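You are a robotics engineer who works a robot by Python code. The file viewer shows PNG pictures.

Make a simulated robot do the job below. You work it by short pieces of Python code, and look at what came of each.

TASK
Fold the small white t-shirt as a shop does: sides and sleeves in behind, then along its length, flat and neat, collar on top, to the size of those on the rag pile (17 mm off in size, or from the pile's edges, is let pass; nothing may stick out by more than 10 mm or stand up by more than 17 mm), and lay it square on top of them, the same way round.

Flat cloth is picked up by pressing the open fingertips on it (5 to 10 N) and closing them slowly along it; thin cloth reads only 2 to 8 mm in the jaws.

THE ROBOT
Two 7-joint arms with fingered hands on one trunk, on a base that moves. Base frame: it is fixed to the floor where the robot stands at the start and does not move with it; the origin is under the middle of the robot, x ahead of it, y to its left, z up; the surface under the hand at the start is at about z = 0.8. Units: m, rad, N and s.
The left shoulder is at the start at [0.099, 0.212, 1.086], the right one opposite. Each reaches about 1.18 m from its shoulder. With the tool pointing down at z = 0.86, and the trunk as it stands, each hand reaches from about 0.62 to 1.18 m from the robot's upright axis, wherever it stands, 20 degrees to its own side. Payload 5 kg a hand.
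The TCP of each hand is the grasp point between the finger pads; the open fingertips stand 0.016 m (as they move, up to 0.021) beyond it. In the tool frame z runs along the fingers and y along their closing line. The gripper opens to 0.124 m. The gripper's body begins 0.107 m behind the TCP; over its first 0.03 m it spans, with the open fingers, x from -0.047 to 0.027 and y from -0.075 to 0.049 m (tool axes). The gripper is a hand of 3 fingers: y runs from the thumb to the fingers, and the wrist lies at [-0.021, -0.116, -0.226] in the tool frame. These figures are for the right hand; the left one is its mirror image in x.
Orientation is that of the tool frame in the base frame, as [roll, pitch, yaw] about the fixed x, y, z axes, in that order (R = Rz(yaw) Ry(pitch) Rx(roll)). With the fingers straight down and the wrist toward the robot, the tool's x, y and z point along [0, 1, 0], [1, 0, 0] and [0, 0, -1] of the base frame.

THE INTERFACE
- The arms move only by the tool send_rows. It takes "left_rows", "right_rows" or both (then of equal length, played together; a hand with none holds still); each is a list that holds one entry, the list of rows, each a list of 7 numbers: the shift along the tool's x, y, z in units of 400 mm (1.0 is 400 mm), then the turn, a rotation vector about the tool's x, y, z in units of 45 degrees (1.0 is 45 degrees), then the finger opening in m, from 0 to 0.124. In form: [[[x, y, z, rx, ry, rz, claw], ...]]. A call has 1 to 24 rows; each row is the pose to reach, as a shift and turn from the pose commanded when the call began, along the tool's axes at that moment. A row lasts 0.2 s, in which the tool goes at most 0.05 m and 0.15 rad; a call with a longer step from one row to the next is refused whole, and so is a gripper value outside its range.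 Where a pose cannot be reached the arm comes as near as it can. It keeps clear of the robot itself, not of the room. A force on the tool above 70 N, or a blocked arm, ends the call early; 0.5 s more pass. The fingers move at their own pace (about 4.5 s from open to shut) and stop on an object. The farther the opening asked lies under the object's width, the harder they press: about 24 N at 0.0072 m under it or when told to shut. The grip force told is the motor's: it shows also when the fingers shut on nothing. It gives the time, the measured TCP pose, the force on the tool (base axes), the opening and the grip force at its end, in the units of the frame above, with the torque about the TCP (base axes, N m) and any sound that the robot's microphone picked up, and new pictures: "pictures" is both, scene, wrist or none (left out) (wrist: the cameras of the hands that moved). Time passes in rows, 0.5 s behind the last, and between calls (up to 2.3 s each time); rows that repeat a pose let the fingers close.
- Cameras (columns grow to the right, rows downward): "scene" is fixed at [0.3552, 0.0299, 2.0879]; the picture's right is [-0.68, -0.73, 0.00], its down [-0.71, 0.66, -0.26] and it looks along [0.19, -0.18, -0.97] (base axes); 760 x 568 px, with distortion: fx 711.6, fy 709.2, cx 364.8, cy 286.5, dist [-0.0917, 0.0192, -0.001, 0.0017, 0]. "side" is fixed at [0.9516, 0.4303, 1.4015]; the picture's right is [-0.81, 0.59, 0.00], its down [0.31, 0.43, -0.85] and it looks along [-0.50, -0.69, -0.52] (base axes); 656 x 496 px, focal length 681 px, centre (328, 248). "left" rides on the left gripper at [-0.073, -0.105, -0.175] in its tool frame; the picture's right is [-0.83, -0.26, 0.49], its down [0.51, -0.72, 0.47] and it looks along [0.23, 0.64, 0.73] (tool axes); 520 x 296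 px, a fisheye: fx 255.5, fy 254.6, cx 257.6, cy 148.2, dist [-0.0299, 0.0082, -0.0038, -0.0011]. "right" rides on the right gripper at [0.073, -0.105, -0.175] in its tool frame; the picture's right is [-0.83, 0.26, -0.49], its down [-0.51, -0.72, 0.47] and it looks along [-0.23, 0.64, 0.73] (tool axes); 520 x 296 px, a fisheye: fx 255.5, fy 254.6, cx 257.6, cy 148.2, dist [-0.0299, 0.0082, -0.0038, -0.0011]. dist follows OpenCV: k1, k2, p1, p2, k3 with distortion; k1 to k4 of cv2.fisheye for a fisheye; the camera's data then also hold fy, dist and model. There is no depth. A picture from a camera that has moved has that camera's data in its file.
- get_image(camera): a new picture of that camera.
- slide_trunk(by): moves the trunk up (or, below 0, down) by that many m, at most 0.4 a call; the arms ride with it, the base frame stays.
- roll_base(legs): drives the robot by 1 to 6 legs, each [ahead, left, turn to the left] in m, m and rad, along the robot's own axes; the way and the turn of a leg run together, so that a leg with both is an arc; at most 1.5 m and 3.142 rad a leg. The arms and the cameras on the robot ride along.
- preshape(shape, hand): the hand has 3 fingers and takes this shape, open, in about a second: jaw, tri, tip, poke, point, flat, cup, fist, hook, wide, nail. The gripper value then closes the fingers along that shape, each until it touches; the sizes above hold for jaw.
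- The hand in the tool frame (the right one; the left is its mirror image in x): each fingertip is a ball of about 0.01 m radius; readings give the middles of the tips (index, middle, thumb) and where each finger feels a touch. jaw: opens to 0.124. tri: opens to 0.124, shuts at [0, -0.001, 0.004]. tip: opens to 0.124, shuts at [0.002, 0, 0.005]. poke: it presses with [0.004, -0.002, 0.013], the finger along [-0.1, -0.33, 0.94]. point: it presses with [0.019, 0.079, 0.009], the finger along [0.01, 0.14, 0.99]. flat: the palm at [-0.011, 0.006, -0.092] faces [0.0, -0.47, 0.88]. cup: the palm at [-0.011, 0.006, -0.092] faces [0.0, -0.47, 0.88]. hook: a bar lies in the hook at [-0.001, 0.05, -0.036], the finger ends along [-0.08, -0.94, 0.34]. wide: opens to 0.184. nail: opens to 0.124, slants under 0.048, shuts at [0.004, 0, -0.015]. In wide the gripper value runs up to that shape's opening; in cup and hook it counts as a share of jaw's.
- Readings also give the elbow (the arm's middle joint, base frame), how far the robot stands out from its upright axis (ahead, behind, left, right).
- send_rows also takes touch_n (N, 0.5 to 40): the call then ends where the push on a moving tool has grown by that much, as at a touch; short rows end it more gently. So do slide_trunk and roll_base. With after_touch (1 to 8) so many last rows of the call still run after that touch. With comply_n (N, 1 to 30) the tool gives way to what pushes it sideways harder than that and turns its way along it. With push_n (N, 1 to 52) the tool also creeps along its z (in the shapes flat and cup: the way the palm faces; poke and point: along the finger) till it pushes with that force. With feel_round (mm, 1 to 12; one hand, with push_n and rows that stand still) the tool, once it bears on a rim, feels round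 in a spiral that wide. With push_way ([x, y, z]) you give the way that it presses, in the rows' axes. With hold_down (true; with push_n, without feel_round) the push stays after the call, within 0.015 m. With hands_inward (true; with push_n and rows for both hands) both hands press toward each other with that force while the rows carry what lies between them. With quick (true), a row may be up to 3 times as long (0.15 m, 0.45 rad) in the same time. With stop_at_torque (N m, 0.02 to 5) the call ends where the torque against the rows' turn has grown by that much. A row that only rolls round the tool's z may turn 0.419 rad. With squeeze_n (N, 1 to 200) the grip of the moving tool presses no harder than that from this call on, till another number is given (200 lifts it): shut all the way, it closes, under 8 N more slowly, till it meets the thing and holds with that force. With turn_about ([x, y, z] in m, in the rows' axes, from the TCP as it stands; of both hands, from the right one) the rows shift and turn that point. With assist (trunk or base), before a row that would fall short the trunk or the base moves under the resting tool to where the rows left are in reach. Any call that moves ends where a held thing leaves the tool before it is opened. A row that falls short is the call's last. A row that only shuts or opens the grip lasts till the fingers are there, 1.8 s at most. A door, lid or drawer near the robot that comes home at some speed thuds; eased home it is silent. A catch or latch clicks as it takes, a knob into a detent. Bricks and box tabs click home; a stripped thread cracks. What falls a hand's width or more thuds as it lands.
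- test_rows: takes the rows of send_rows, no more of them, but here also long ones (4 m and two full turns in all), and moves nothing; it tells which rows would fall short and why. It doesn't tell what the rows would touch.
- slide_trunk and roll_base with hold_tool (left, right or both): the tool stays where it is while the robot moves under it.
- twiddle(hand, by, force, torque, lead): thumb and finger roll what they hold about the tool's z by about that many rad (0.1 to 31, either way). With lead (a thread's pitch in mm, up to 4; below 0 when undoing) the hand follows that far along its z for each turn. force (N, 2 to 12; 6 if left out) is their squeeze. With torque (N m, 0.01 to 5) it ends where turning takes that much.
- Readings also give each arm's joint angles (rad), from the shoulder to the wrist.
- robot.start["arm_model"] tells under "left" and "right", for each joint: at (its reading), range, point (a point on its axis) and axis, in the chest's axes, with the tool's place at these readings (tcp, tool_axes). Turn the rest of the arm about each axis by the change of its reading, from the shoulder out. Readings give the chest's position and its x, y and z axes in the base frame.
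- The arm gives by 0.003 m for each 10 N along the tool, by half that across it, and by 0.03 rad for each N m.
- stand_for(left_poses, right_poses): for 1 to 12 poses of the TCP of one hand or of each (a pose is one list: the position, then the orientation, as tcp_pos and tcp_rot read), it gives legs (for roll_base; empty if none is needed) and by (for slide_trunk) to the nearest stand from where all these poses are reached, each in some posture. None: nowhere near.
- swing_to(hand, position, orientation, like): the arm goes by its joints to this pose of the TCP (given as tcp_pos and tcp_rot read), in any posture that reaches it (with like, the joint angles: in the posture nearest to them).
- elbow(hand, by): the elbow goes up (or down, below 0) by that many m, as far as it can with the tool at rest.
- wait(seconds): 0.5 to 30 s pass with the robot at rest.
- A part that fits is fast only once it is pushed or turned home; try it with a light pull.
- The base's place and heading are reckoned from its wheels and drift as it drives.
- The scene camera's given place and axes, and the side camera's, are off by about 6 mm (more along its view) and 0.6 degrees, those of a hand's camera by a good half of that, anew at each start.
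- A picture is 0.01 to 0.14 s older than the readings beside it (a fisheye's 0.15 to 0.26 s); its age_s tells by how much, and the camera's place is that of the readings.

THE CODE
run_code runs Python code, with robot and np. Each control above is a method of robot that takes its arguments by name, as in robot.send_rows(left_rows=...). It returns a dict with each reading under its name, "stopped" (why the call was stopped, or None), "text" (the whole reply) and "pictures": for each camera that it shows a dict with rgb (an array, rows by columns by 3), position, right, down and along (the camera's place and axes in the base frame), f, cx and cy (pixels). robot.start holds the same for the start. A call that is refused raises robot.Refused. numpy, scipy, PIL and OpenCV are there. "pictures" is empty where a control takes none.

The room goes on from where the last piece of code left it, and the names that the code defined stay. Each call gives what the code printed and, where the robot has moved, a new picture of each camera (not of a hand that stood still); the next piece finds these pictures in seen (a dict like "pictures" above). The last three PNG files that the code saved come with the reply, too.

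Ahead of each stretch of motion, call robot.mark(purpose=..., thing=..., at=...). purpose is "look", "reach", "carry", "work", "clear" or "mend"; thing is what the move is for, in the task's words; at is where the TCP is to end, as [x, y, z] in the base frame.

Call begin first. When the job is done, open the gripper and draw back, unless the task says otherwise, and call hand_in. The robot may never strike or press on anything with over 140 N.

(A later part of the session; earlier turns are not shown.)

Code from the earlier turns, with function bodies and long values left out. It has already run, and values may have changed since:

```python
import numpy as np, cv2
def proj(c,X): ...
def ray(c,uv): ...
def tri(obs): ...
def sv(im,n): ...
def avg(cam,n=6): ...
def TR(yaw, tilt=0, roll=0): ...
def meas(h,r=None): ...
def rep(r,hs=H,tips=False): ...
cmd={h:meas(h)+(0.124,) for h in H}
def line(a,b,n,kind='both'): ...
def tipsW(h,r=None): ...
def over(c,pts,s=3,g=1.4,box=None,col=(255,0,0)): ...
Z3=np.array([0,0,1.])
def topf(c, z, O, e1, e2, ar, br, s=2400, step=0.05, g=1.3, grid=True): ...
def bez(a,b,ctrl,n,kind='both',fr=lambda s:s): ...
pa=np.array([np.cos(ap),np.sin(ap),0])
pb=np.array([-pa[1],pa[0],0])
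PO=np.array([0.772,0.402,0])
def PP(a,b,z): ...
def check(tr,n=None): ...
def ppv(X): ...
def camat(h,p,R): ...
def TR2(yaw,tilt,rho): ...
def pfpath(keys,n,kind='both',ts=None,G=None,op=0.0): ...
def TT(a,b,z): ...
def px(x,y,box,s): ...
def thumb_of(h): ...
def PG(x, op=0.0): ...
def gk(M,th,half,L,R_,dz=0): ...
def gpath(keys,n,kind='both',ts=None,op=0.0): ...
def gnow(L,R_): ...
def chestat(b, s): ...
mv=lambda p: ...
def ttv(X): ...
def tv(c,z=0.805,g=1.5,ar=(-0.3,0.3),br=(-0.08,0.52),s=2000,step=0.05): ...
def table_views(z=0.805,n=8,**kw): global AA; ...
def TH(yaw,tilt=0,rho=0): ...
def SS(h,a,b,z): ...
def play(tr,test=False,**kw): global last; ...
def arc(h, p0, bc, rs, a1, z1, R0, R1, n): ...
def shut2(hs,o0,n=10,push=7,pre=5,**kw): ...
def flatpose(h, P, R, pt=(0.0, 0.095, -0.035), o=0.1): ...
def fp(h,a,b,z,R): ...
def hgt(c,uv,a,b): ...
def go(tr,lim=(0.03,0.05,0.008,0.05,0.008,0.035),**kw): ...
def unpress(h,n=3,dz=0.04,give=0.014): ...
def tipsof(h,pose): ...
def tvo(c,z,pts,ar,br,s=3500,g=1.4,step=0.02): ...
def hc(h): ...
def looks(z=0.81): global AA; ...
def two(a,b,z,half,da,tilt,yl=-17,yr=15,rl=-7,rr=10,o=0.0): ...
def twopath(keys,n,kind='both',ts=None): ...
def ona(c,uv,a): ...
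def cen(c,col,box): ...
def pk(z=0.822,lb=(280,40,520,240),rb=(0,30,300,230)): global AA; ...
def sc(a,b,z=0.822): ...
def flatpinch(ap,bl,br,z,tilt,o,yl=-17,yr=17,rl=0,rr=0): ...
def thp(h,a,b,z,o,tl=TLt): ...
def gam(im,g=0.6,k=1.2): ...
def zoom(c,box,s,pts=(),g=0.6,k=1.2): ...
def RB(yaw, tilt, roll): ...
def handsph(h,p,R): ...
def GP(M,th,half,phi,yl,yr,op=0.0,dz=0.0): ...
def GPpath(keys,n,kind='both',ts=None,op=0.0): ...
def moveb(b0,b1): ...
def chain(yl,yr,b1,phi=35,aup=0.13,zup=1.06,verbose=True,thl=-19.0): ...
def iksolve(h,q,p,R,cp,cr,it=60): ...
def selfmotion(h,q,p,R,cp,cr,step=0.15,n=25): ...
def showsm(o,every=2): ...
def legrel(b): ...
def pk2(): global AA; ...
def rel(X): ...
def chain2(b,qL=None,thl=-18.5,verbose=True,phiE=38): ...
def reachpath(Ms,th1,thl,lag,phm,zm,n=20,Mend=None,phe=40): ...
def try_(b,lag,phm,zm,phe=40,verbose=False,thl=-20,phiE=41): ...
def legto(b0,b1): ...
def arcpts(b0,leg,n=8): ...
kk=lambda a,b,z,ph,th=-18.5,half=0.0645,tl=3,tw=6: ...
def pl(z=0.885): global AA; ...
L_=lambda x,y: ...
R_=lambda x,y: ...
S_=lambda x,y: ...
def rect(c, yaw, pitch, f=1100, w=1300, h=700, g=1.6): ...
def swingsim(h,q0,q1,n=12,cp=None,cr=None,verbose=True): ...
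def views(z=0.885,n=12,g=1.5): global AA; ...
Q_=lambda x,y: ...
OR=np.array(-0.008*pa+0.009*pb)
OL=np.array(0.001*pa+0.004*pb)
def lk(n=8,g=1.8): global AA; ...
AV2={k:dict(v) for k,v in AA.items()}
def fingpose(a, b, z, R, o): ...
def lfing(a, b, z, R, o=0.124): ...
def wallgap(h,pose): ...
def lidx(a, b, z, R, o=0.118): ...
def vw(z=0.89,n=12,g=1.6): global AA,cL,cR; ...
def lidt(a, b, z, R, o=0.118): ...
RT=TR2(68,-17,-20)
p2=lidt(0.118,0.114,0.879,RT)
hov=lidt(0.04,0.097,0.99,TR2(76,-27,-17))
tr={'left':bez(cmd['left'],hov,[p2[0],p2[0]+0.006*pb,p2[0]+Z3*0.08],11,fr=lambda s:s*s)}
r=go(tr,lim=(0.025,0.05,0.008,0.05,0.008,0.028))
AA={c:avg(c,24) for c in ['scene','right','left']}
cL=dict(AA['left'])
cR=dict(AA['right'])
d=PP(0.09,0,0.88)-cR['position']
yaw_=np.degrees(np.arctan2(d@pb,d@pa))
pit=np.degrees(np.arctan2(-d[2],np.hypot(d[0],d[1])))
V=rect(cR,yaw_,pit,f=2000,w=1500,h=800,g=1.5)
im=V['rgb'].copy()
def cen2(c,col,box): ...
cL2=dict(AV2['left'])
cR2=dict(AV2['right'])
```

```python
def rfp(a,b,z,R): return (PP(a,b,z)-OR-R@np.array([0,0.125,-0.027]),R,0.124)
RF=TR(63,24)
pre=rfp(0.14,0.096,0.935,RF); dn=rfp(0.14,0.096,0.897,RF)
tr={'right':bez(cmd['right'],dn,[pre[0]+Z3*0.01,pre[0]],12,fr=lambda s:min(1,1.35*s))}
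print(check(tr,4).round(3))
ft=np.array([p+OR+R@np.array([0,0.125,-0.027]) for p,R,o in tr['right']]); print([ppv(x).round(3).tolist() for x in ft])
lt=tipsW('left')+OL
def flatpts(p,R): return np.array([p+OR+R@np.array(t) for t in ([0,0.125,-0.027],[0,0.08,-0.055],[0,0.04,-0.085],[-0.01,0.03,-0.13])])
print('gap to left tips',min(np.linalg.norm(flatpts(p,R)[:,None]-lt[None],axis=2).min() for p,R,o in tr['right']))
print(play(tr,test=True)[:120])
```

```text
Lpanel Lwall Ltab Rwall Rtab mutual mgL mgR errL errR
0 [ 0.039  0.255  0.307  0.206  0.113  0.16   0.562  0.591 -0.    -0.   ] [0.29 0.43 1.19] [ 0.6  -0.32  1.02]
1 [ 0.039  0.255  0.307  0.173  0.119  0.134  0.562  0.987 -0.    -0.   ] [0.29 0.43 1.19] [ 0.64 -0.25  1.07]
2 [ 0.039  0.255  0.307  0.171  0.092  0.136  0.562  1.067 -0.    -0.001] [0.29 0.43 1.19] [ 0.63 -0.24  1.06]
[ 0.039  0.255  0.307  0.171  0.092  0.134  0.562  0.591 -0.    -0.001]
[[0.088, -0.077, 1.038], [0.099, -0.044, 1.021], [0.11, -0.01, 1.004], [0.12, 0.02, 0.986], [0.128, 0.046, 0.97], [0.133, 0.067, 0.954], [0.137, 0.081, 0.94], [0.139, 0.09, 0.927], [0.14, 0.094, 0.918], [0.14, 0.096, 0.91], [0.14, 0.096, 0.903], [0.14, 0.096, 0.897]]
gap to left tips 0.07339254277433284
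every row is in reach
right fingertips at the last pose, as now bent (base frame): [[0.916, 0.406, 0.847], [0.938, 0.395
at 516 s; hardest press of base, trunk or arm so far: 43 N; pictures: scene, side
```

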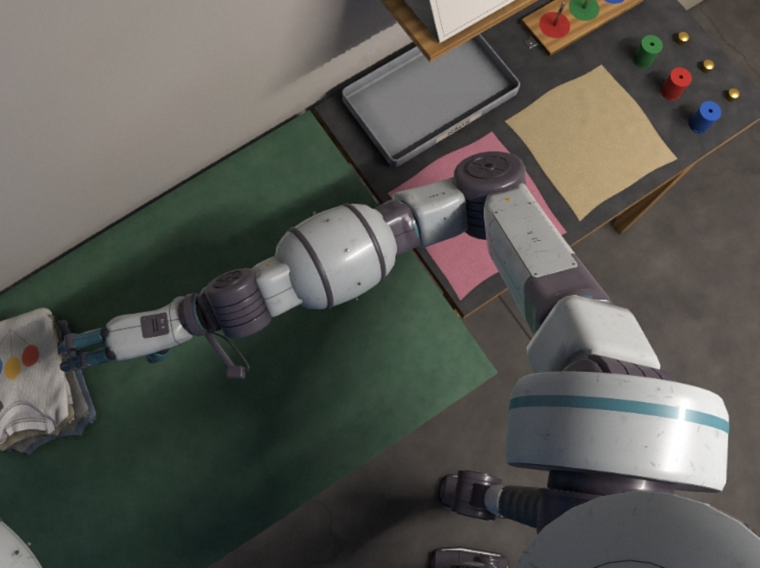

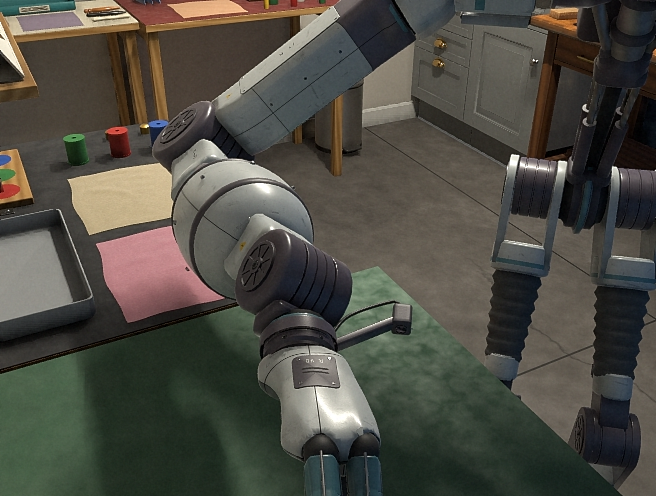

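```python
robot.mark(purpose='reach',thing='small white t-shirt',at=dn[0].round(3).tolist())
last=r=robot.preshape(shape='flat',hand='right'); rep(r,['right'],tips=True)
ftl=np.array(r['right_fingertips']); print([ppv(dn[0]+OR+dn[1]@t) for t in ftl])
assert (dn[0]+dn[1]@ftl[2])[2]>0.897
r=go(tr)
robot.mark(purpose='work',thing='small white t-shirt',at=(dn[0]-Z3*0.012).round(3).tolist())
r=play({'right':[cmd['right']]*8},push_n=24); rep(r,['right'],tips=True); print([ppv(x+OR) for x in tipsW('right')])
vw(n=6)
```

```text
t 517.0 stopped None
  right [0.7747 0.1993 0.9516] yaw 57.7 z [ 0.331  0.544 -0.771] F [-0.4, -0.1, -0.2] op 0.0 gf 0.1 [[0.0159, 0.1118, -0.0214], [-0.0144, 0.1263, -0.0195], [0.0581, 0.0655, -0.0577]]
   {'hardest press of base, trunk or arm so far': '43 N'}
[array([0.123 , 0.0883, 0.8865]), array([0.1548, 0.0983, 0.8907]), array([0.0738, 0.0372, 0.9008])]
   Lpanel Lwall Ltab Rwall Rtab mutual mgL mgR errL errR
0 [ 0.039  0.255  0.307  0.171  0.092  0.134  0.561  0.592 -0.    -0.001] [0.29 0.43 1.19] [ 0.63 -0.24  1.06]
t 522.0 stopped None
  right [0.8906 0.3418 0.7983] yaw 62.2 z [ 0.172  0.382 -0.908] F [0.8, 2.4, 21.2] op 0.0 gf 0.0 [[0.0179, 0.1203, -0.0331], [-0.0152, 0.132, -0.0253], [0.0513, 0.0702, -0.0576]]
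   {'left_mean force': [1.06, -0.78, -1.77], 'right_mean force': [0.8, 0.74, 9.16], "right joints allow a turn about the tool's z of": [1.92, 0.0], 'hardest press of base, trunk or arm so far': '43 N'}
[array([0.1207, 0.0888, 0.8791]), array([0.1553, 0.0982, 0.8761]), array([0.0803, 0.0379, 0.8812])]
at 523 s; hardest press of base, trunk or arm so far: 43 N; pictures: scene, right, side, q1.png, q2.png
```

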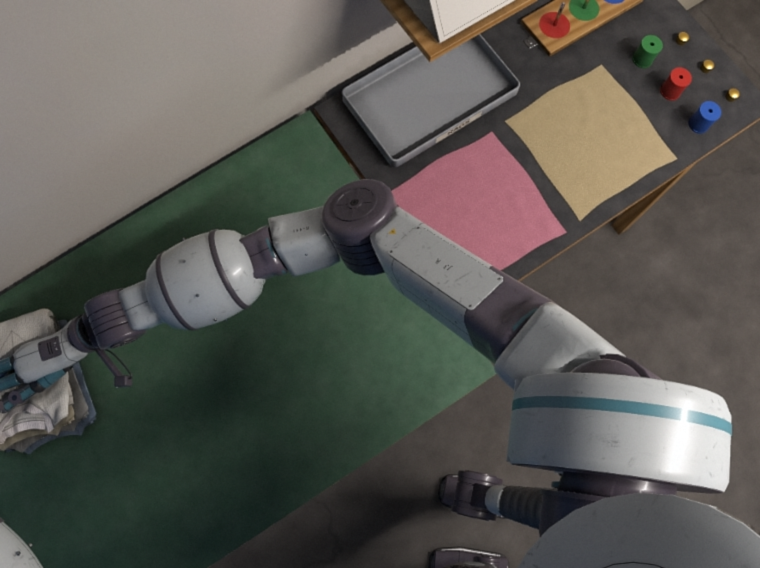

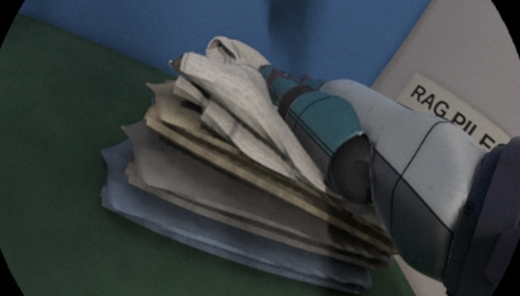

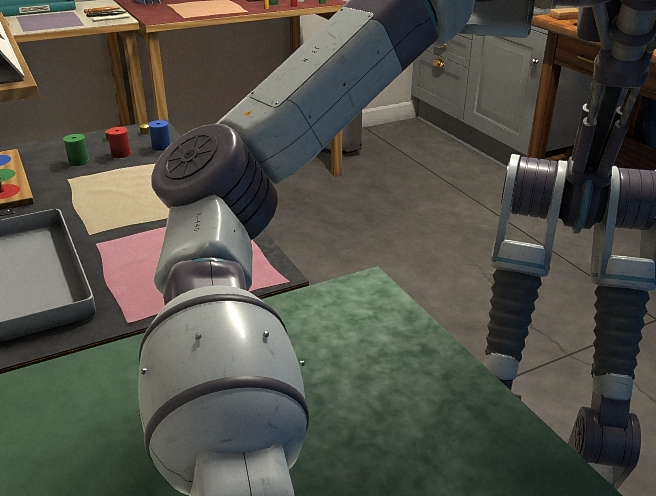

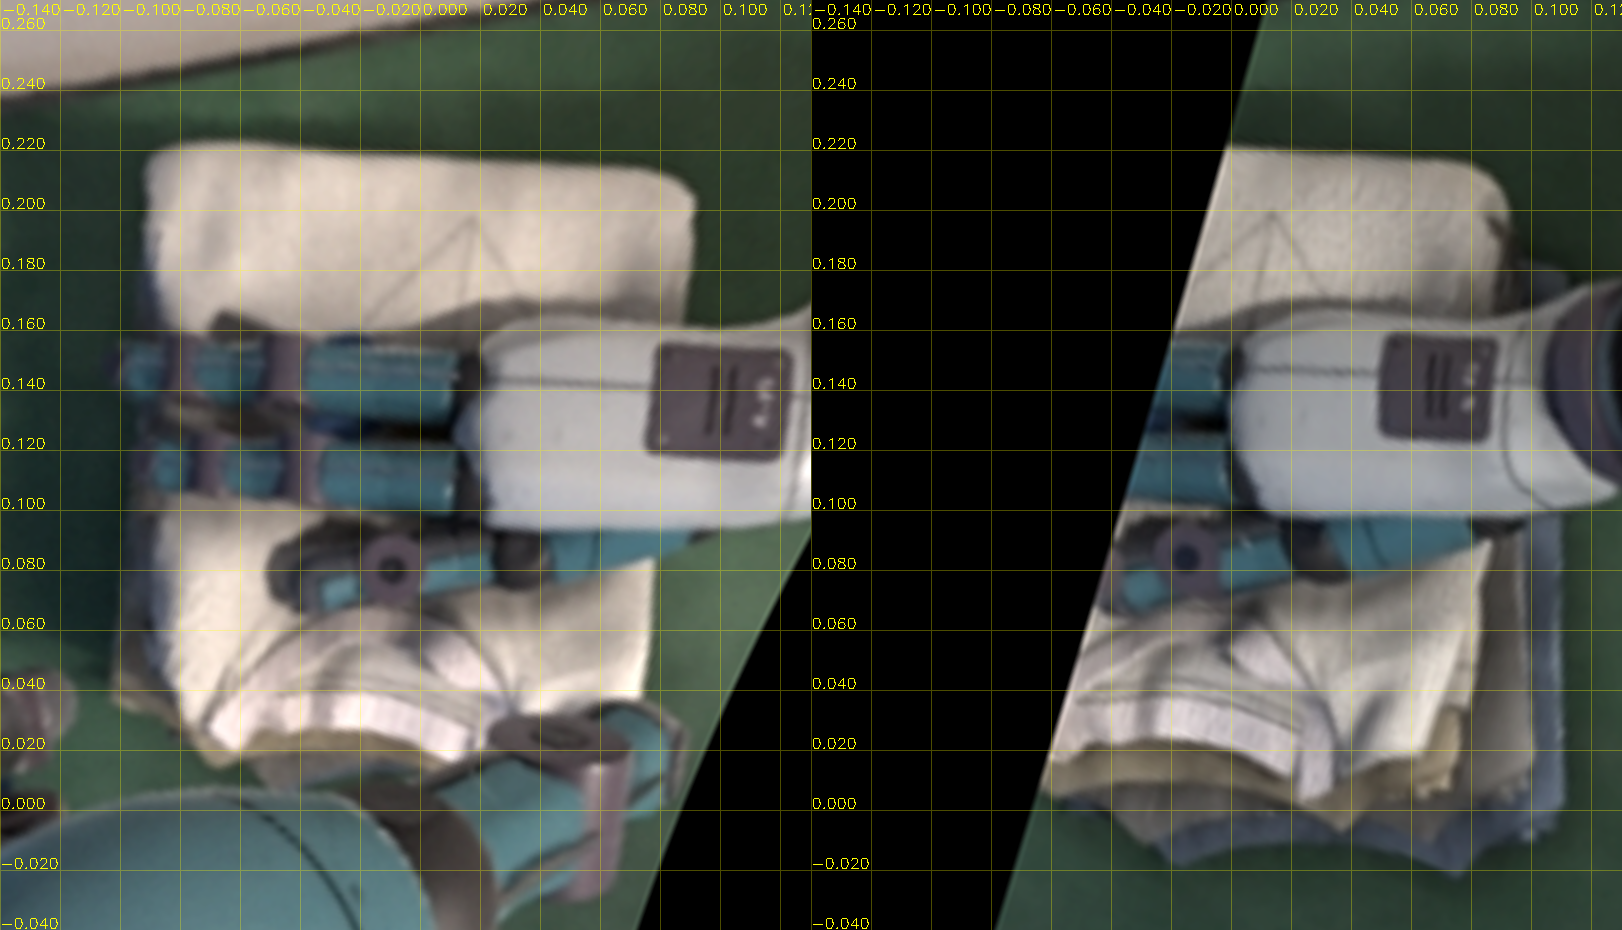

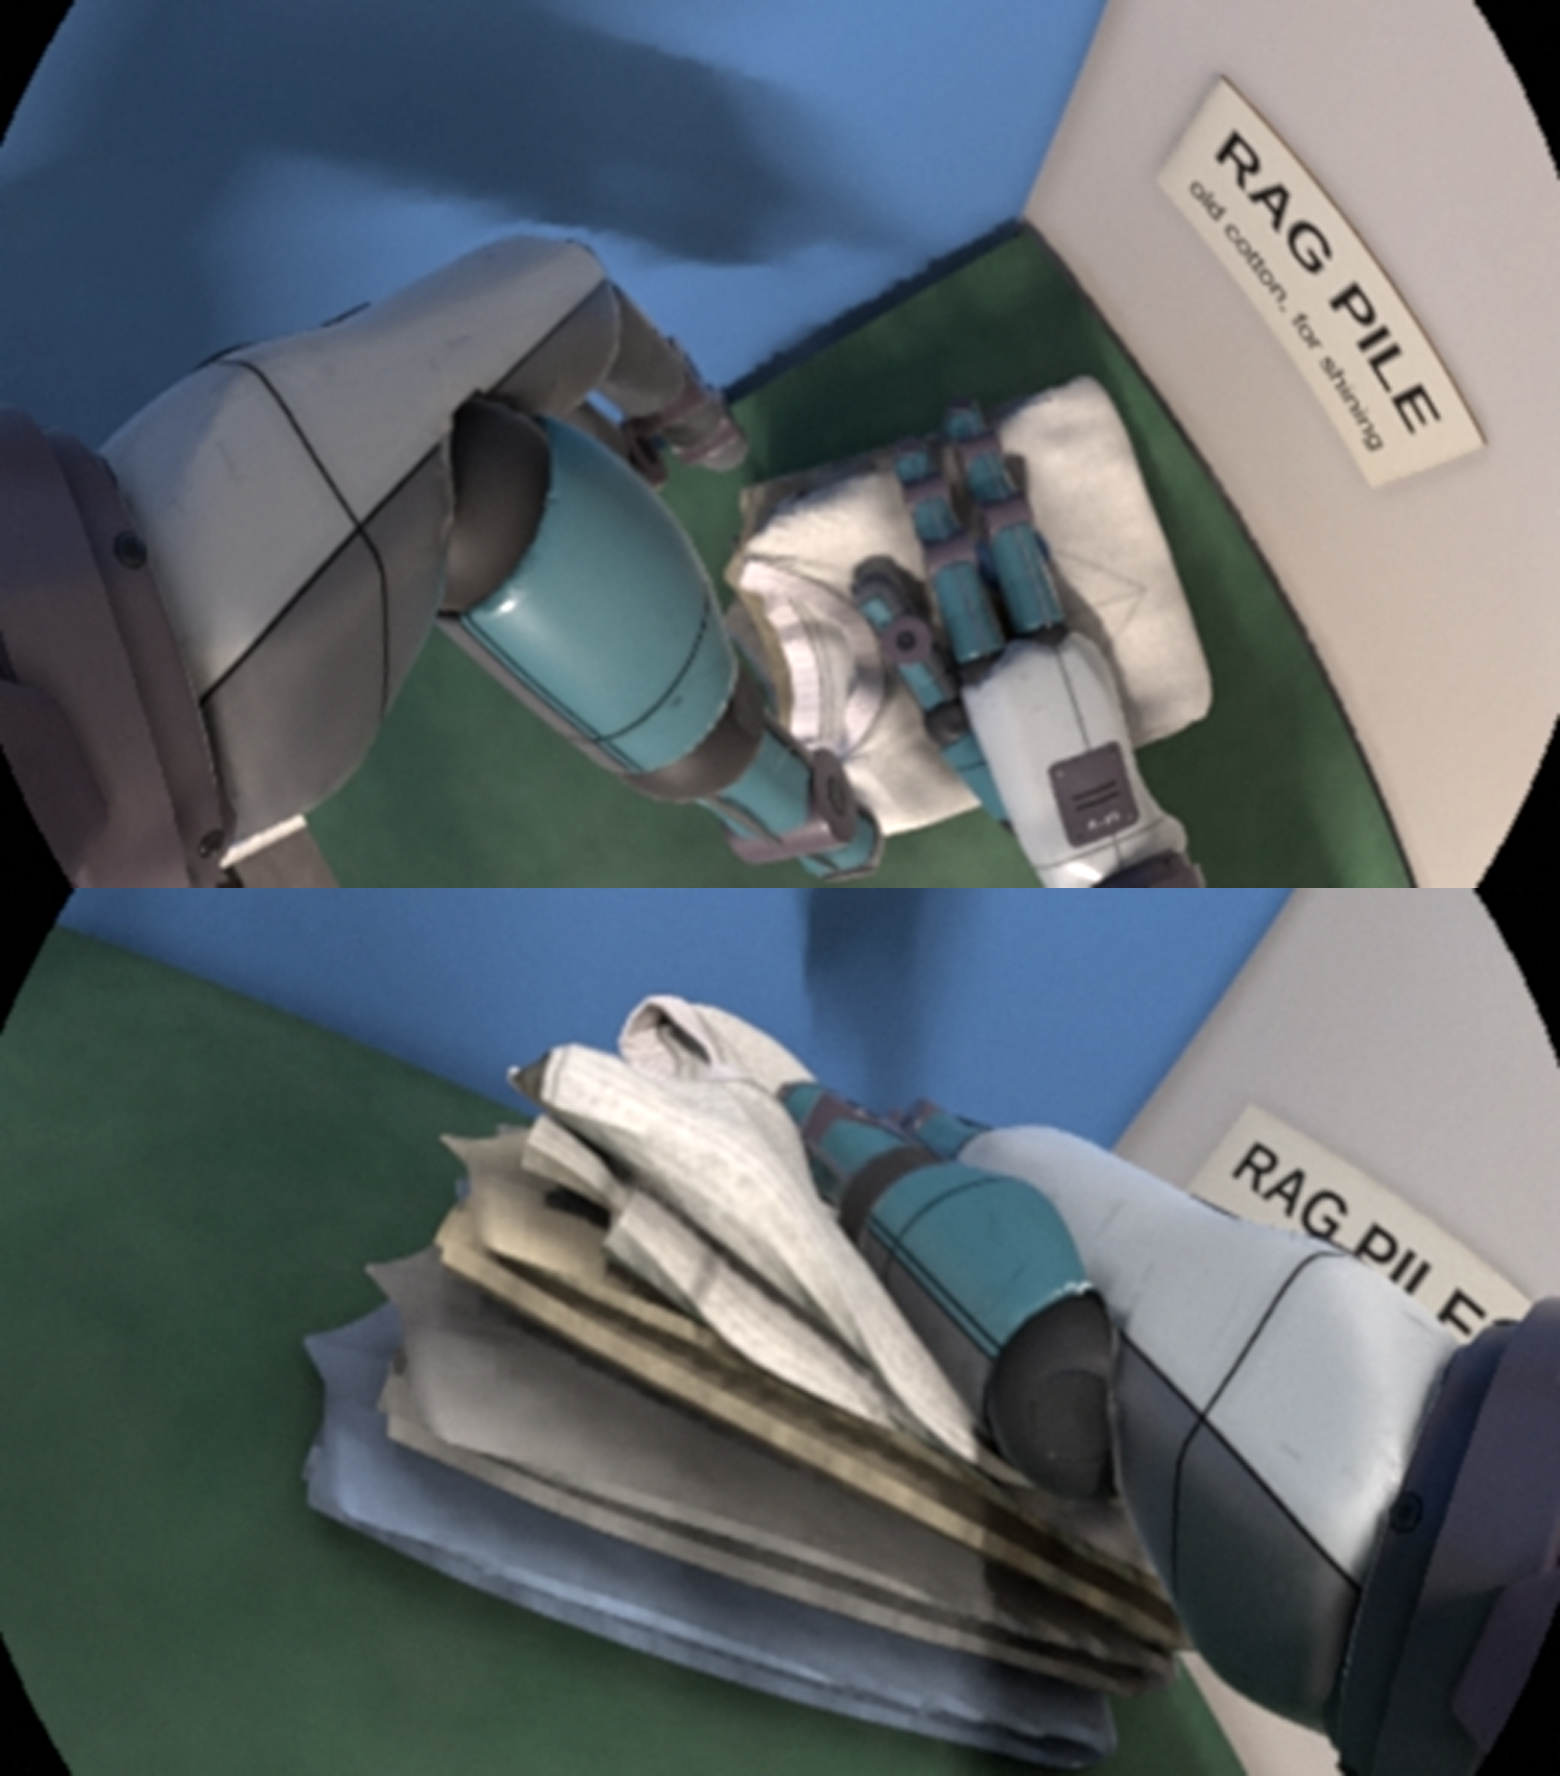

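```python
up_=unpress('right',n=4,dz=0.05,give=0.011)
nxt=rfp(0.20,0.088,0.94,TR(62,24))
tr={'right':up_[:3]+bez(up_[2],nxt,[up_[3][0]+Z3*0.015],5,kind='out')}
robot.mark(purpose='reach',thing='small white t-shirt',at=nxt[0].round(3).tolist())
r=go(tr); rep(r,['right'],tips=True); print((meas('right')[0]-cmd['right'][0]).round(4)); cmd['right']=(meas('right')[0],)+cmd['right'][1:]
def lowview(name='q3.png',tgt=(0.08,0.0),f=1000,dz=0.0):
    d=PP(*tgt,0.885)-cR['position']; yaw_=np.degrees(np.arctan2(d@pb,d@pa)); pit=np.degrees(np.arctan2(-d[2],np.hypot(d[0],d[1]))); print('right cam',ppv(cR['position']),round(pit,1))
    V=rect(cR,yaw_,pit,f=f,w=1500,h=700,g=1.5); im=V['rgb'].copy()
    for b_,col in ((0.072,(255,0,0)),):
        for z_ in (0.88,0.89,0.90,0.91):
            for k in range(0,23):
                p=proj(V,PP(0.01*k,b_,z_))[0].astype(int); cv2.circle(im,tuple(p),2 if k%5==0 else 1,col,-1)
            cv2.putText(im,'%.2f'%z_,tuple(proj(V,PP(-0.016,b_,z_))[0].astype(int)),0,0.5,col,1)
    sv(im,name); return V
vw(n=10); V=lowview()
```

```text
Lpanel Lwall Ltab Rwall Rtab mutual mgL mgR errL errR
0 [ 0.039  0.255  0.307  0.115  0.07   0.14   0.554  1.047 -0.    -0.002] [0.29 0.43 1.19] [ 0.65 -0.24  1.1 ]
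t 525.2 stopped None
  right [0.9482 0.3137 0.8626] yaw 61.9 z [ 0.186  0.362 -0.914] F [-0.5, -0.2, -0.4] op 0.1191 gf 0.1 [[0.0162, 0.1175, -0.0296], [-0.014, 0.1315, -0.0233], [0.0499, 0.0691, -0.0578]]
   {"right joints allow a turn about the tool's z of": [0.0, 0.0], 'hardest press of base, trunk or arm so far': '43 N'}
[ 0.0022 -0.0018 -0.0019]
right cam [ 0.0918 -0.1686  0.9795] 29.2
at 525 s; hardest press of base, trunk or arm so far: 43 N; pictures: scene, right, side, q1.png, q2.png, q3.png
```

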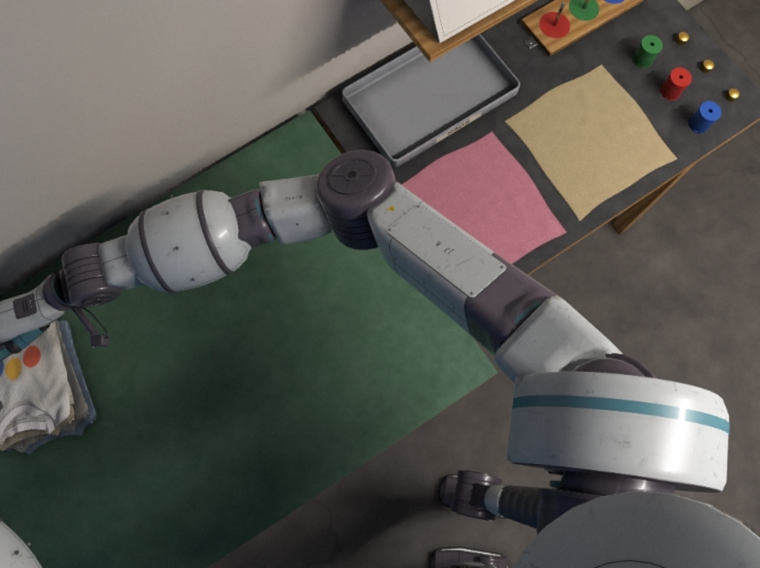

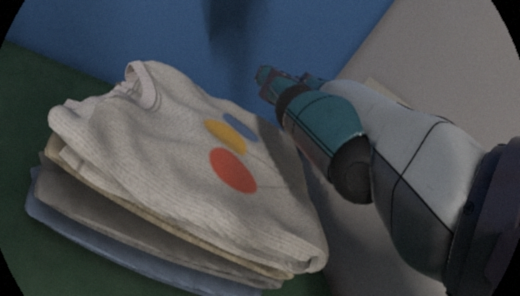

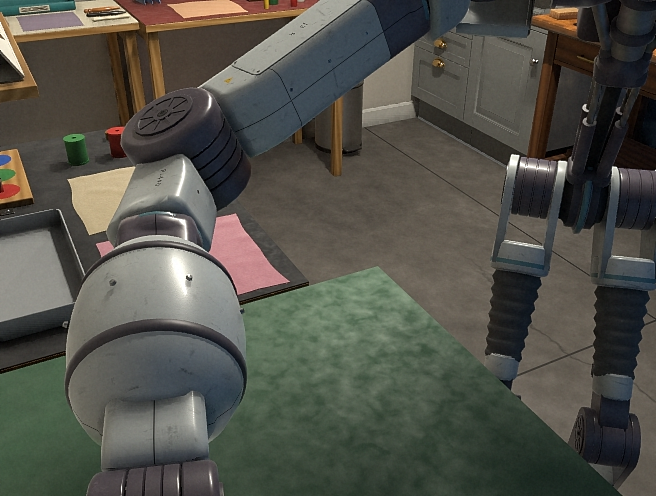

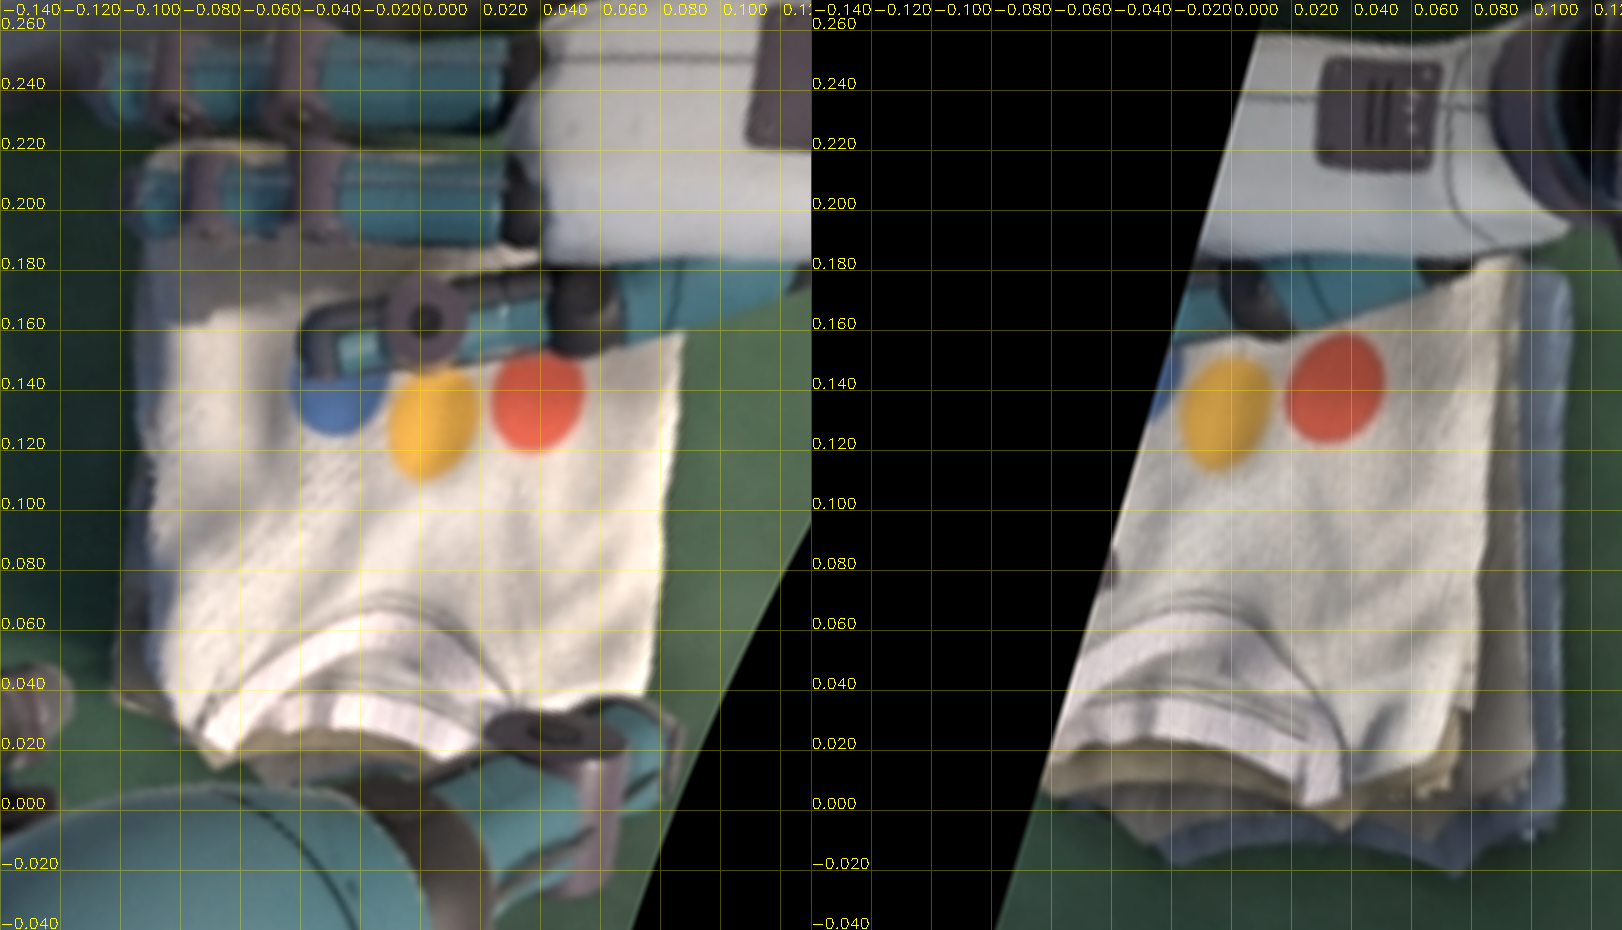

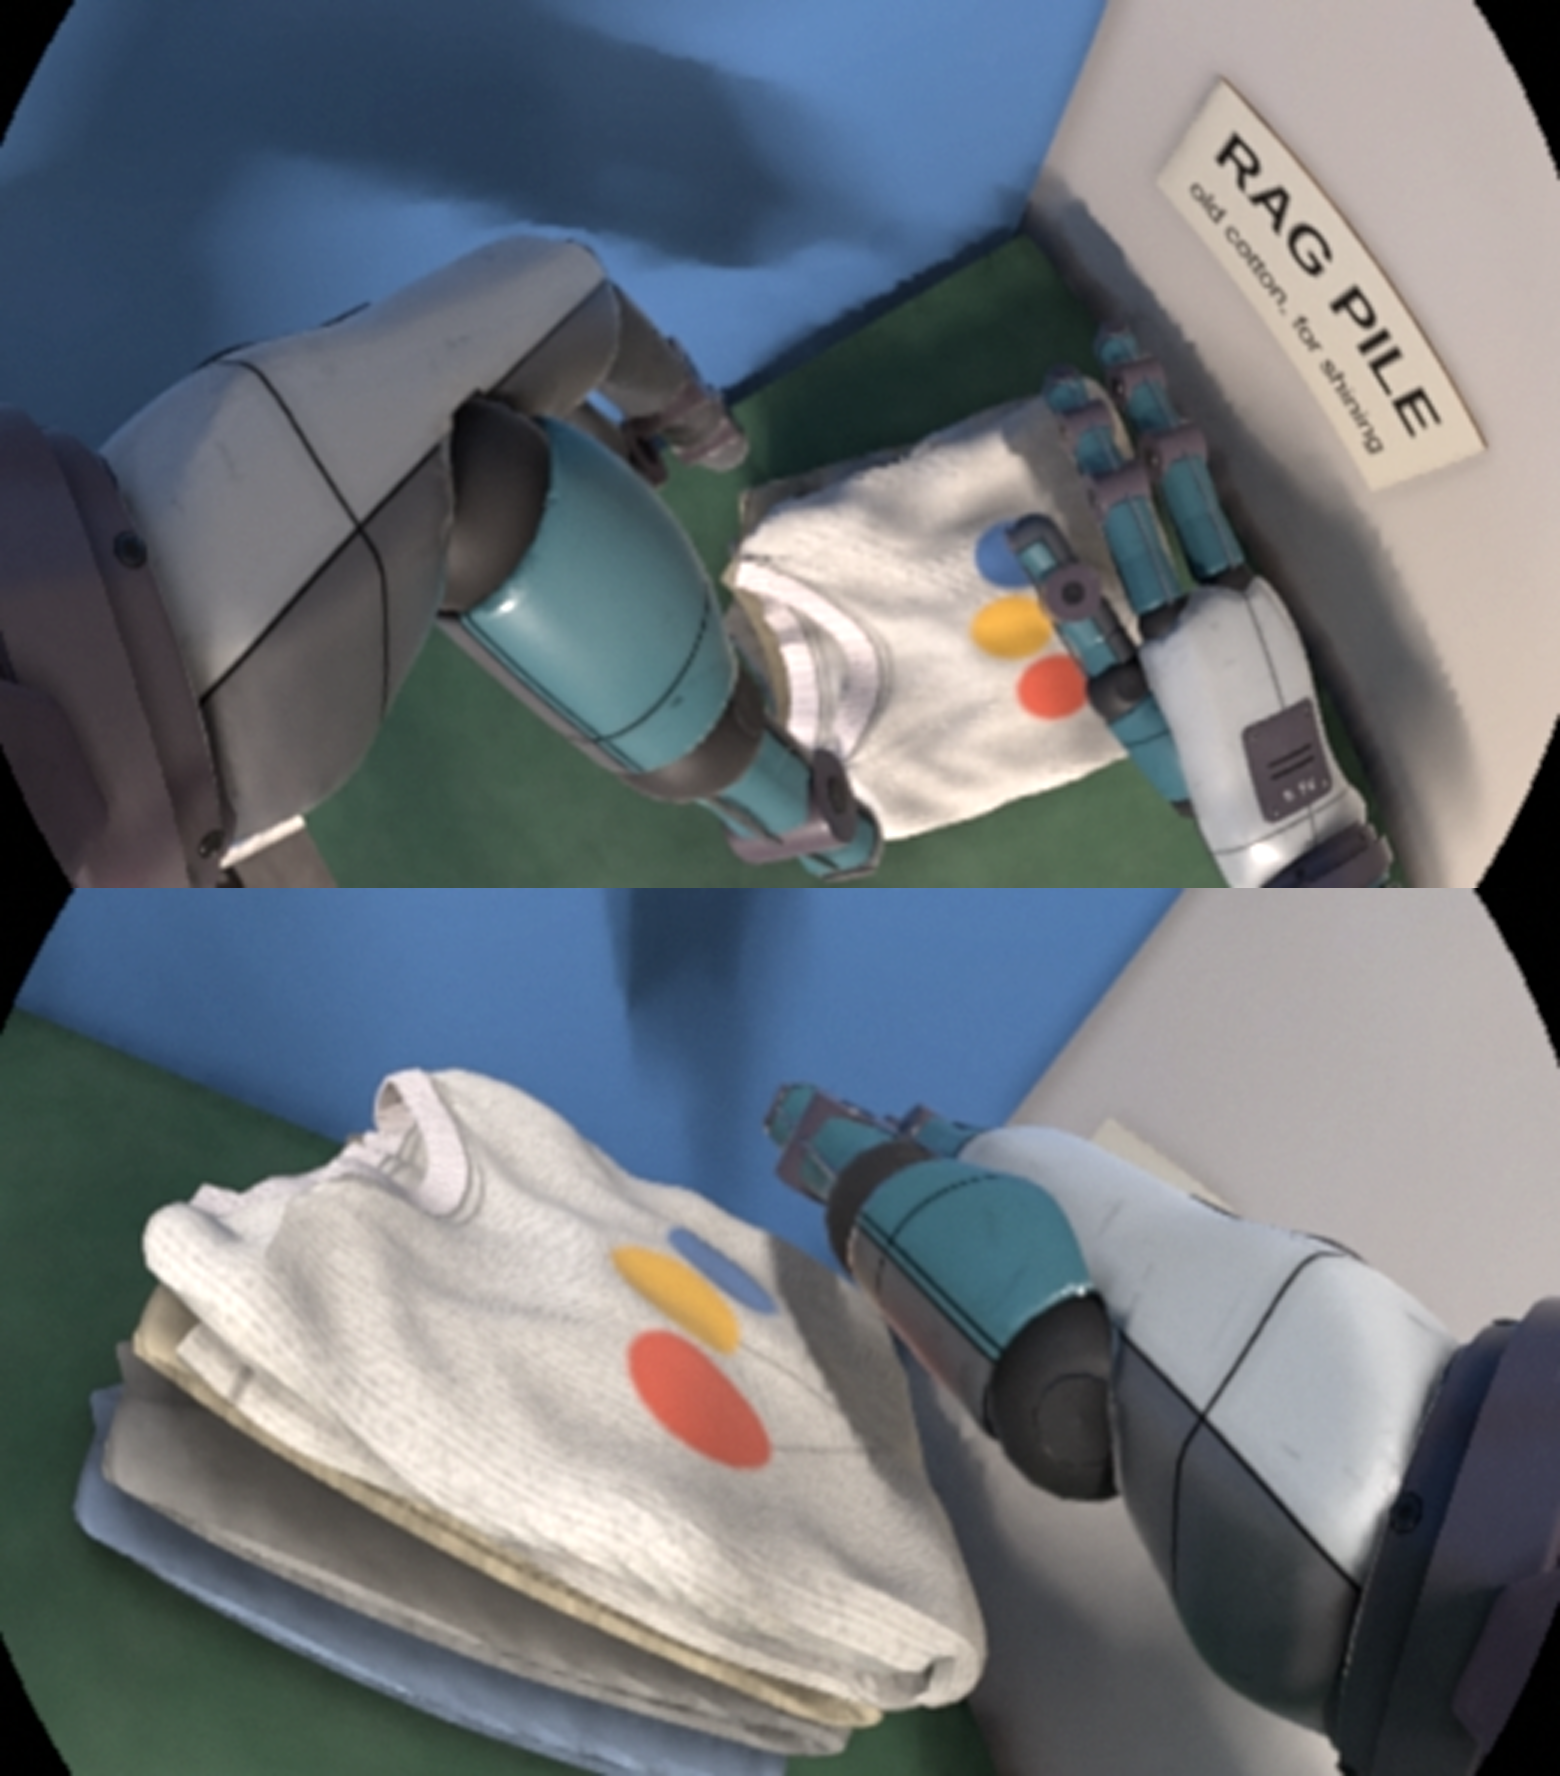

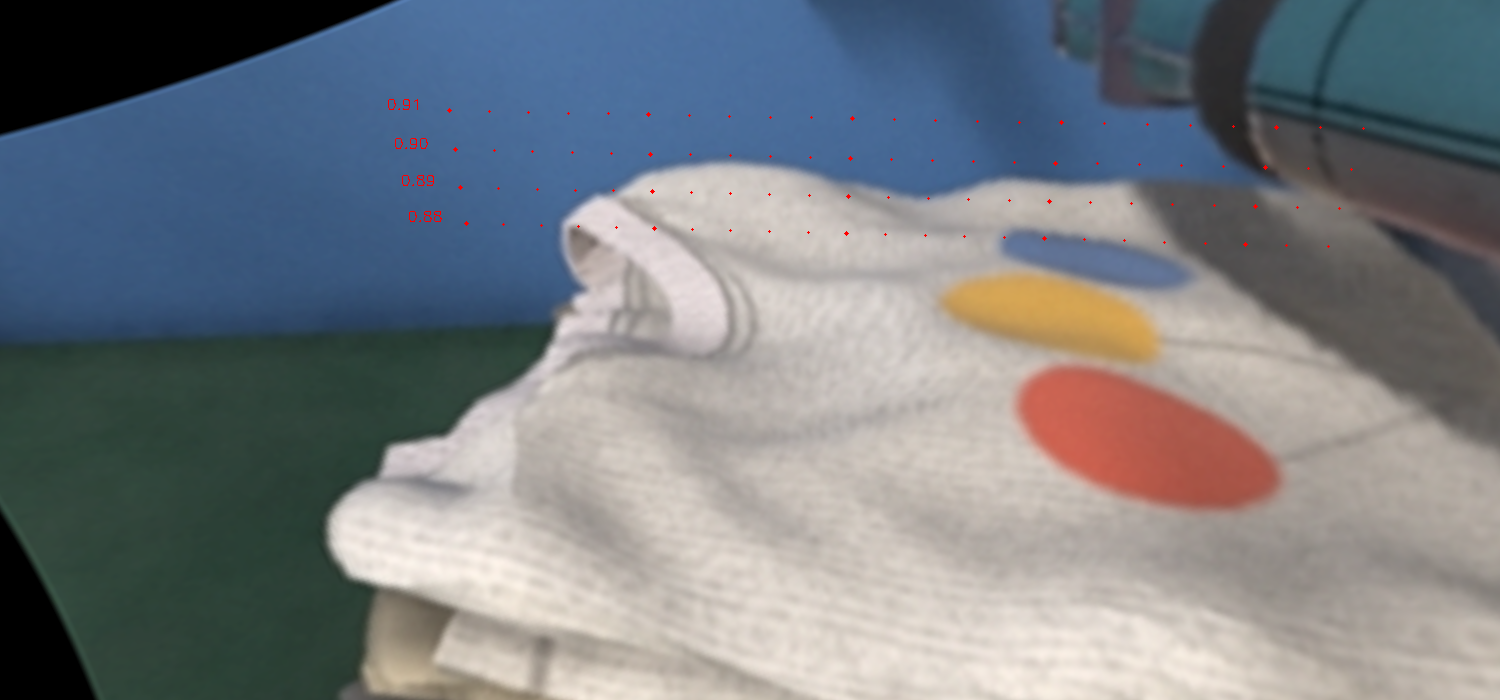

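```python
dn=rfp(0.193,0.089,0.896,TR(62,23))
robot.mark(purpose='work',thing='small white t-shirt',at=(dn[0]-Z3*0.015).round(3).tolist())
r=go({'right':line(cmd['right'],dn,4)})
r=play({'right':[cmd['right']]*8},push_n=24); rep(r,['right'],tips=True); print([ppv(x+OR) for x in tipsW('right')])
up_=unpress('right',n=4,dz=0.05,give=0.011)
nxt=rfp(0.085,0.085,0.935,TR(62,23))
tr={'right':up_[:3]+bez(up_[2],nxt,[up_[3][0]+Z3*0.015],7,kind='out')}
print('gap to left tips',min(np.linalg.norm(flatpts(p,R)[:,None]-lt[None],axis=2).min() for p,R,o in tr['right']))
robot.mark(purpose='reach',thing='small white t-shirt',at=nxt[0].round(3).tolist())
r=go(tr); rep(r,['right'],tips=True); print((meas('right')[0]-cmd['right'][0]).round(4)); cmd['right']=(meas('right')[0],)+cmd['right'][1:]
print([ppv(x+OR) for x in tipsW('right')])
vw(n=10); V=lowview(tgt=(0.05,0))
```

```text
Lpanel Lwall Ltab Rwall Rtab mutual mgL mgR errL errR
0 [ 0.039  0.255  0.307  0.114  0.094  0.175  0.56   1.081 -0.    -0.   ] [0.29 0.43 1.19] [ 0.64 -0.24  1.08]
t 528.4 stopped None
  right [0.9371 0.3175 0.8009] yaw 61.4 z [ 0.186  0.373 -0.909] F [-0.2, 3.7, 20.9] op 0.1191 gf 0.1 [[0.0164, 0.1204, -0.0322], [-0.015, 0.1317, -0.0248], [0.0507, 0.0695, -0.0585]]
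   {'left_mean force': [0.89, -0.76, -1.88], 'right_mean force': [-0.31, 1.33, 9.97], "right joints allow a turn about the tool's z of": [0.0, 0.0], 'hardest press of base, trunk or arm so far': '43 N'}
[array([0.1752, 0.082 , 0.8805]), array([0.2082, 0.0905, 0.8781]), array([0.1327, 0.0306, 0.8837])]
gap to left tips 0.07161371402888426
   Lpanel Lwall Ltab Rwall Rtab mutual mgL mgR errL errR
0 [ 0.039  0.255  0.307  0.124  0.074  0.105  0.554  1.038 -0.    -0.001] [0.29 0.43 1.19] [ 0.62 -0.25  1.05]
t 530.9 stopped None
  right [0.8362 0.3475 0.8585] yaw 61.9 z [ 0.182  0.344 -0.921] F [-0.5, 0.3, 0.0] op 0.1191 gf 0.1 [[0.017, 0.118, -0.0293], [-0.0148, 0.131, -0.0244], [0.054, 0.0674, -0.0583]]
   {"right joints allow a turn about the tool's z of": [2.269, -0.349], 'hardest press of base, trunk or arm so far': '43 N'}
[ 0.0002 -0.0026 -0.0028]
[array([0.0683, 0.0779, 0.9314]), array([0.1018, 0.087 , 0.9319]), array([0.0232, 0.0261, 0.9385])]
right cam [-0.0253 -0.172   0.9784] 26.4
at 531 s; hardest press of base, trunk or arm so far: 43 N; pictures: scene, right, side, q1.png, q2.png, q3.png
```

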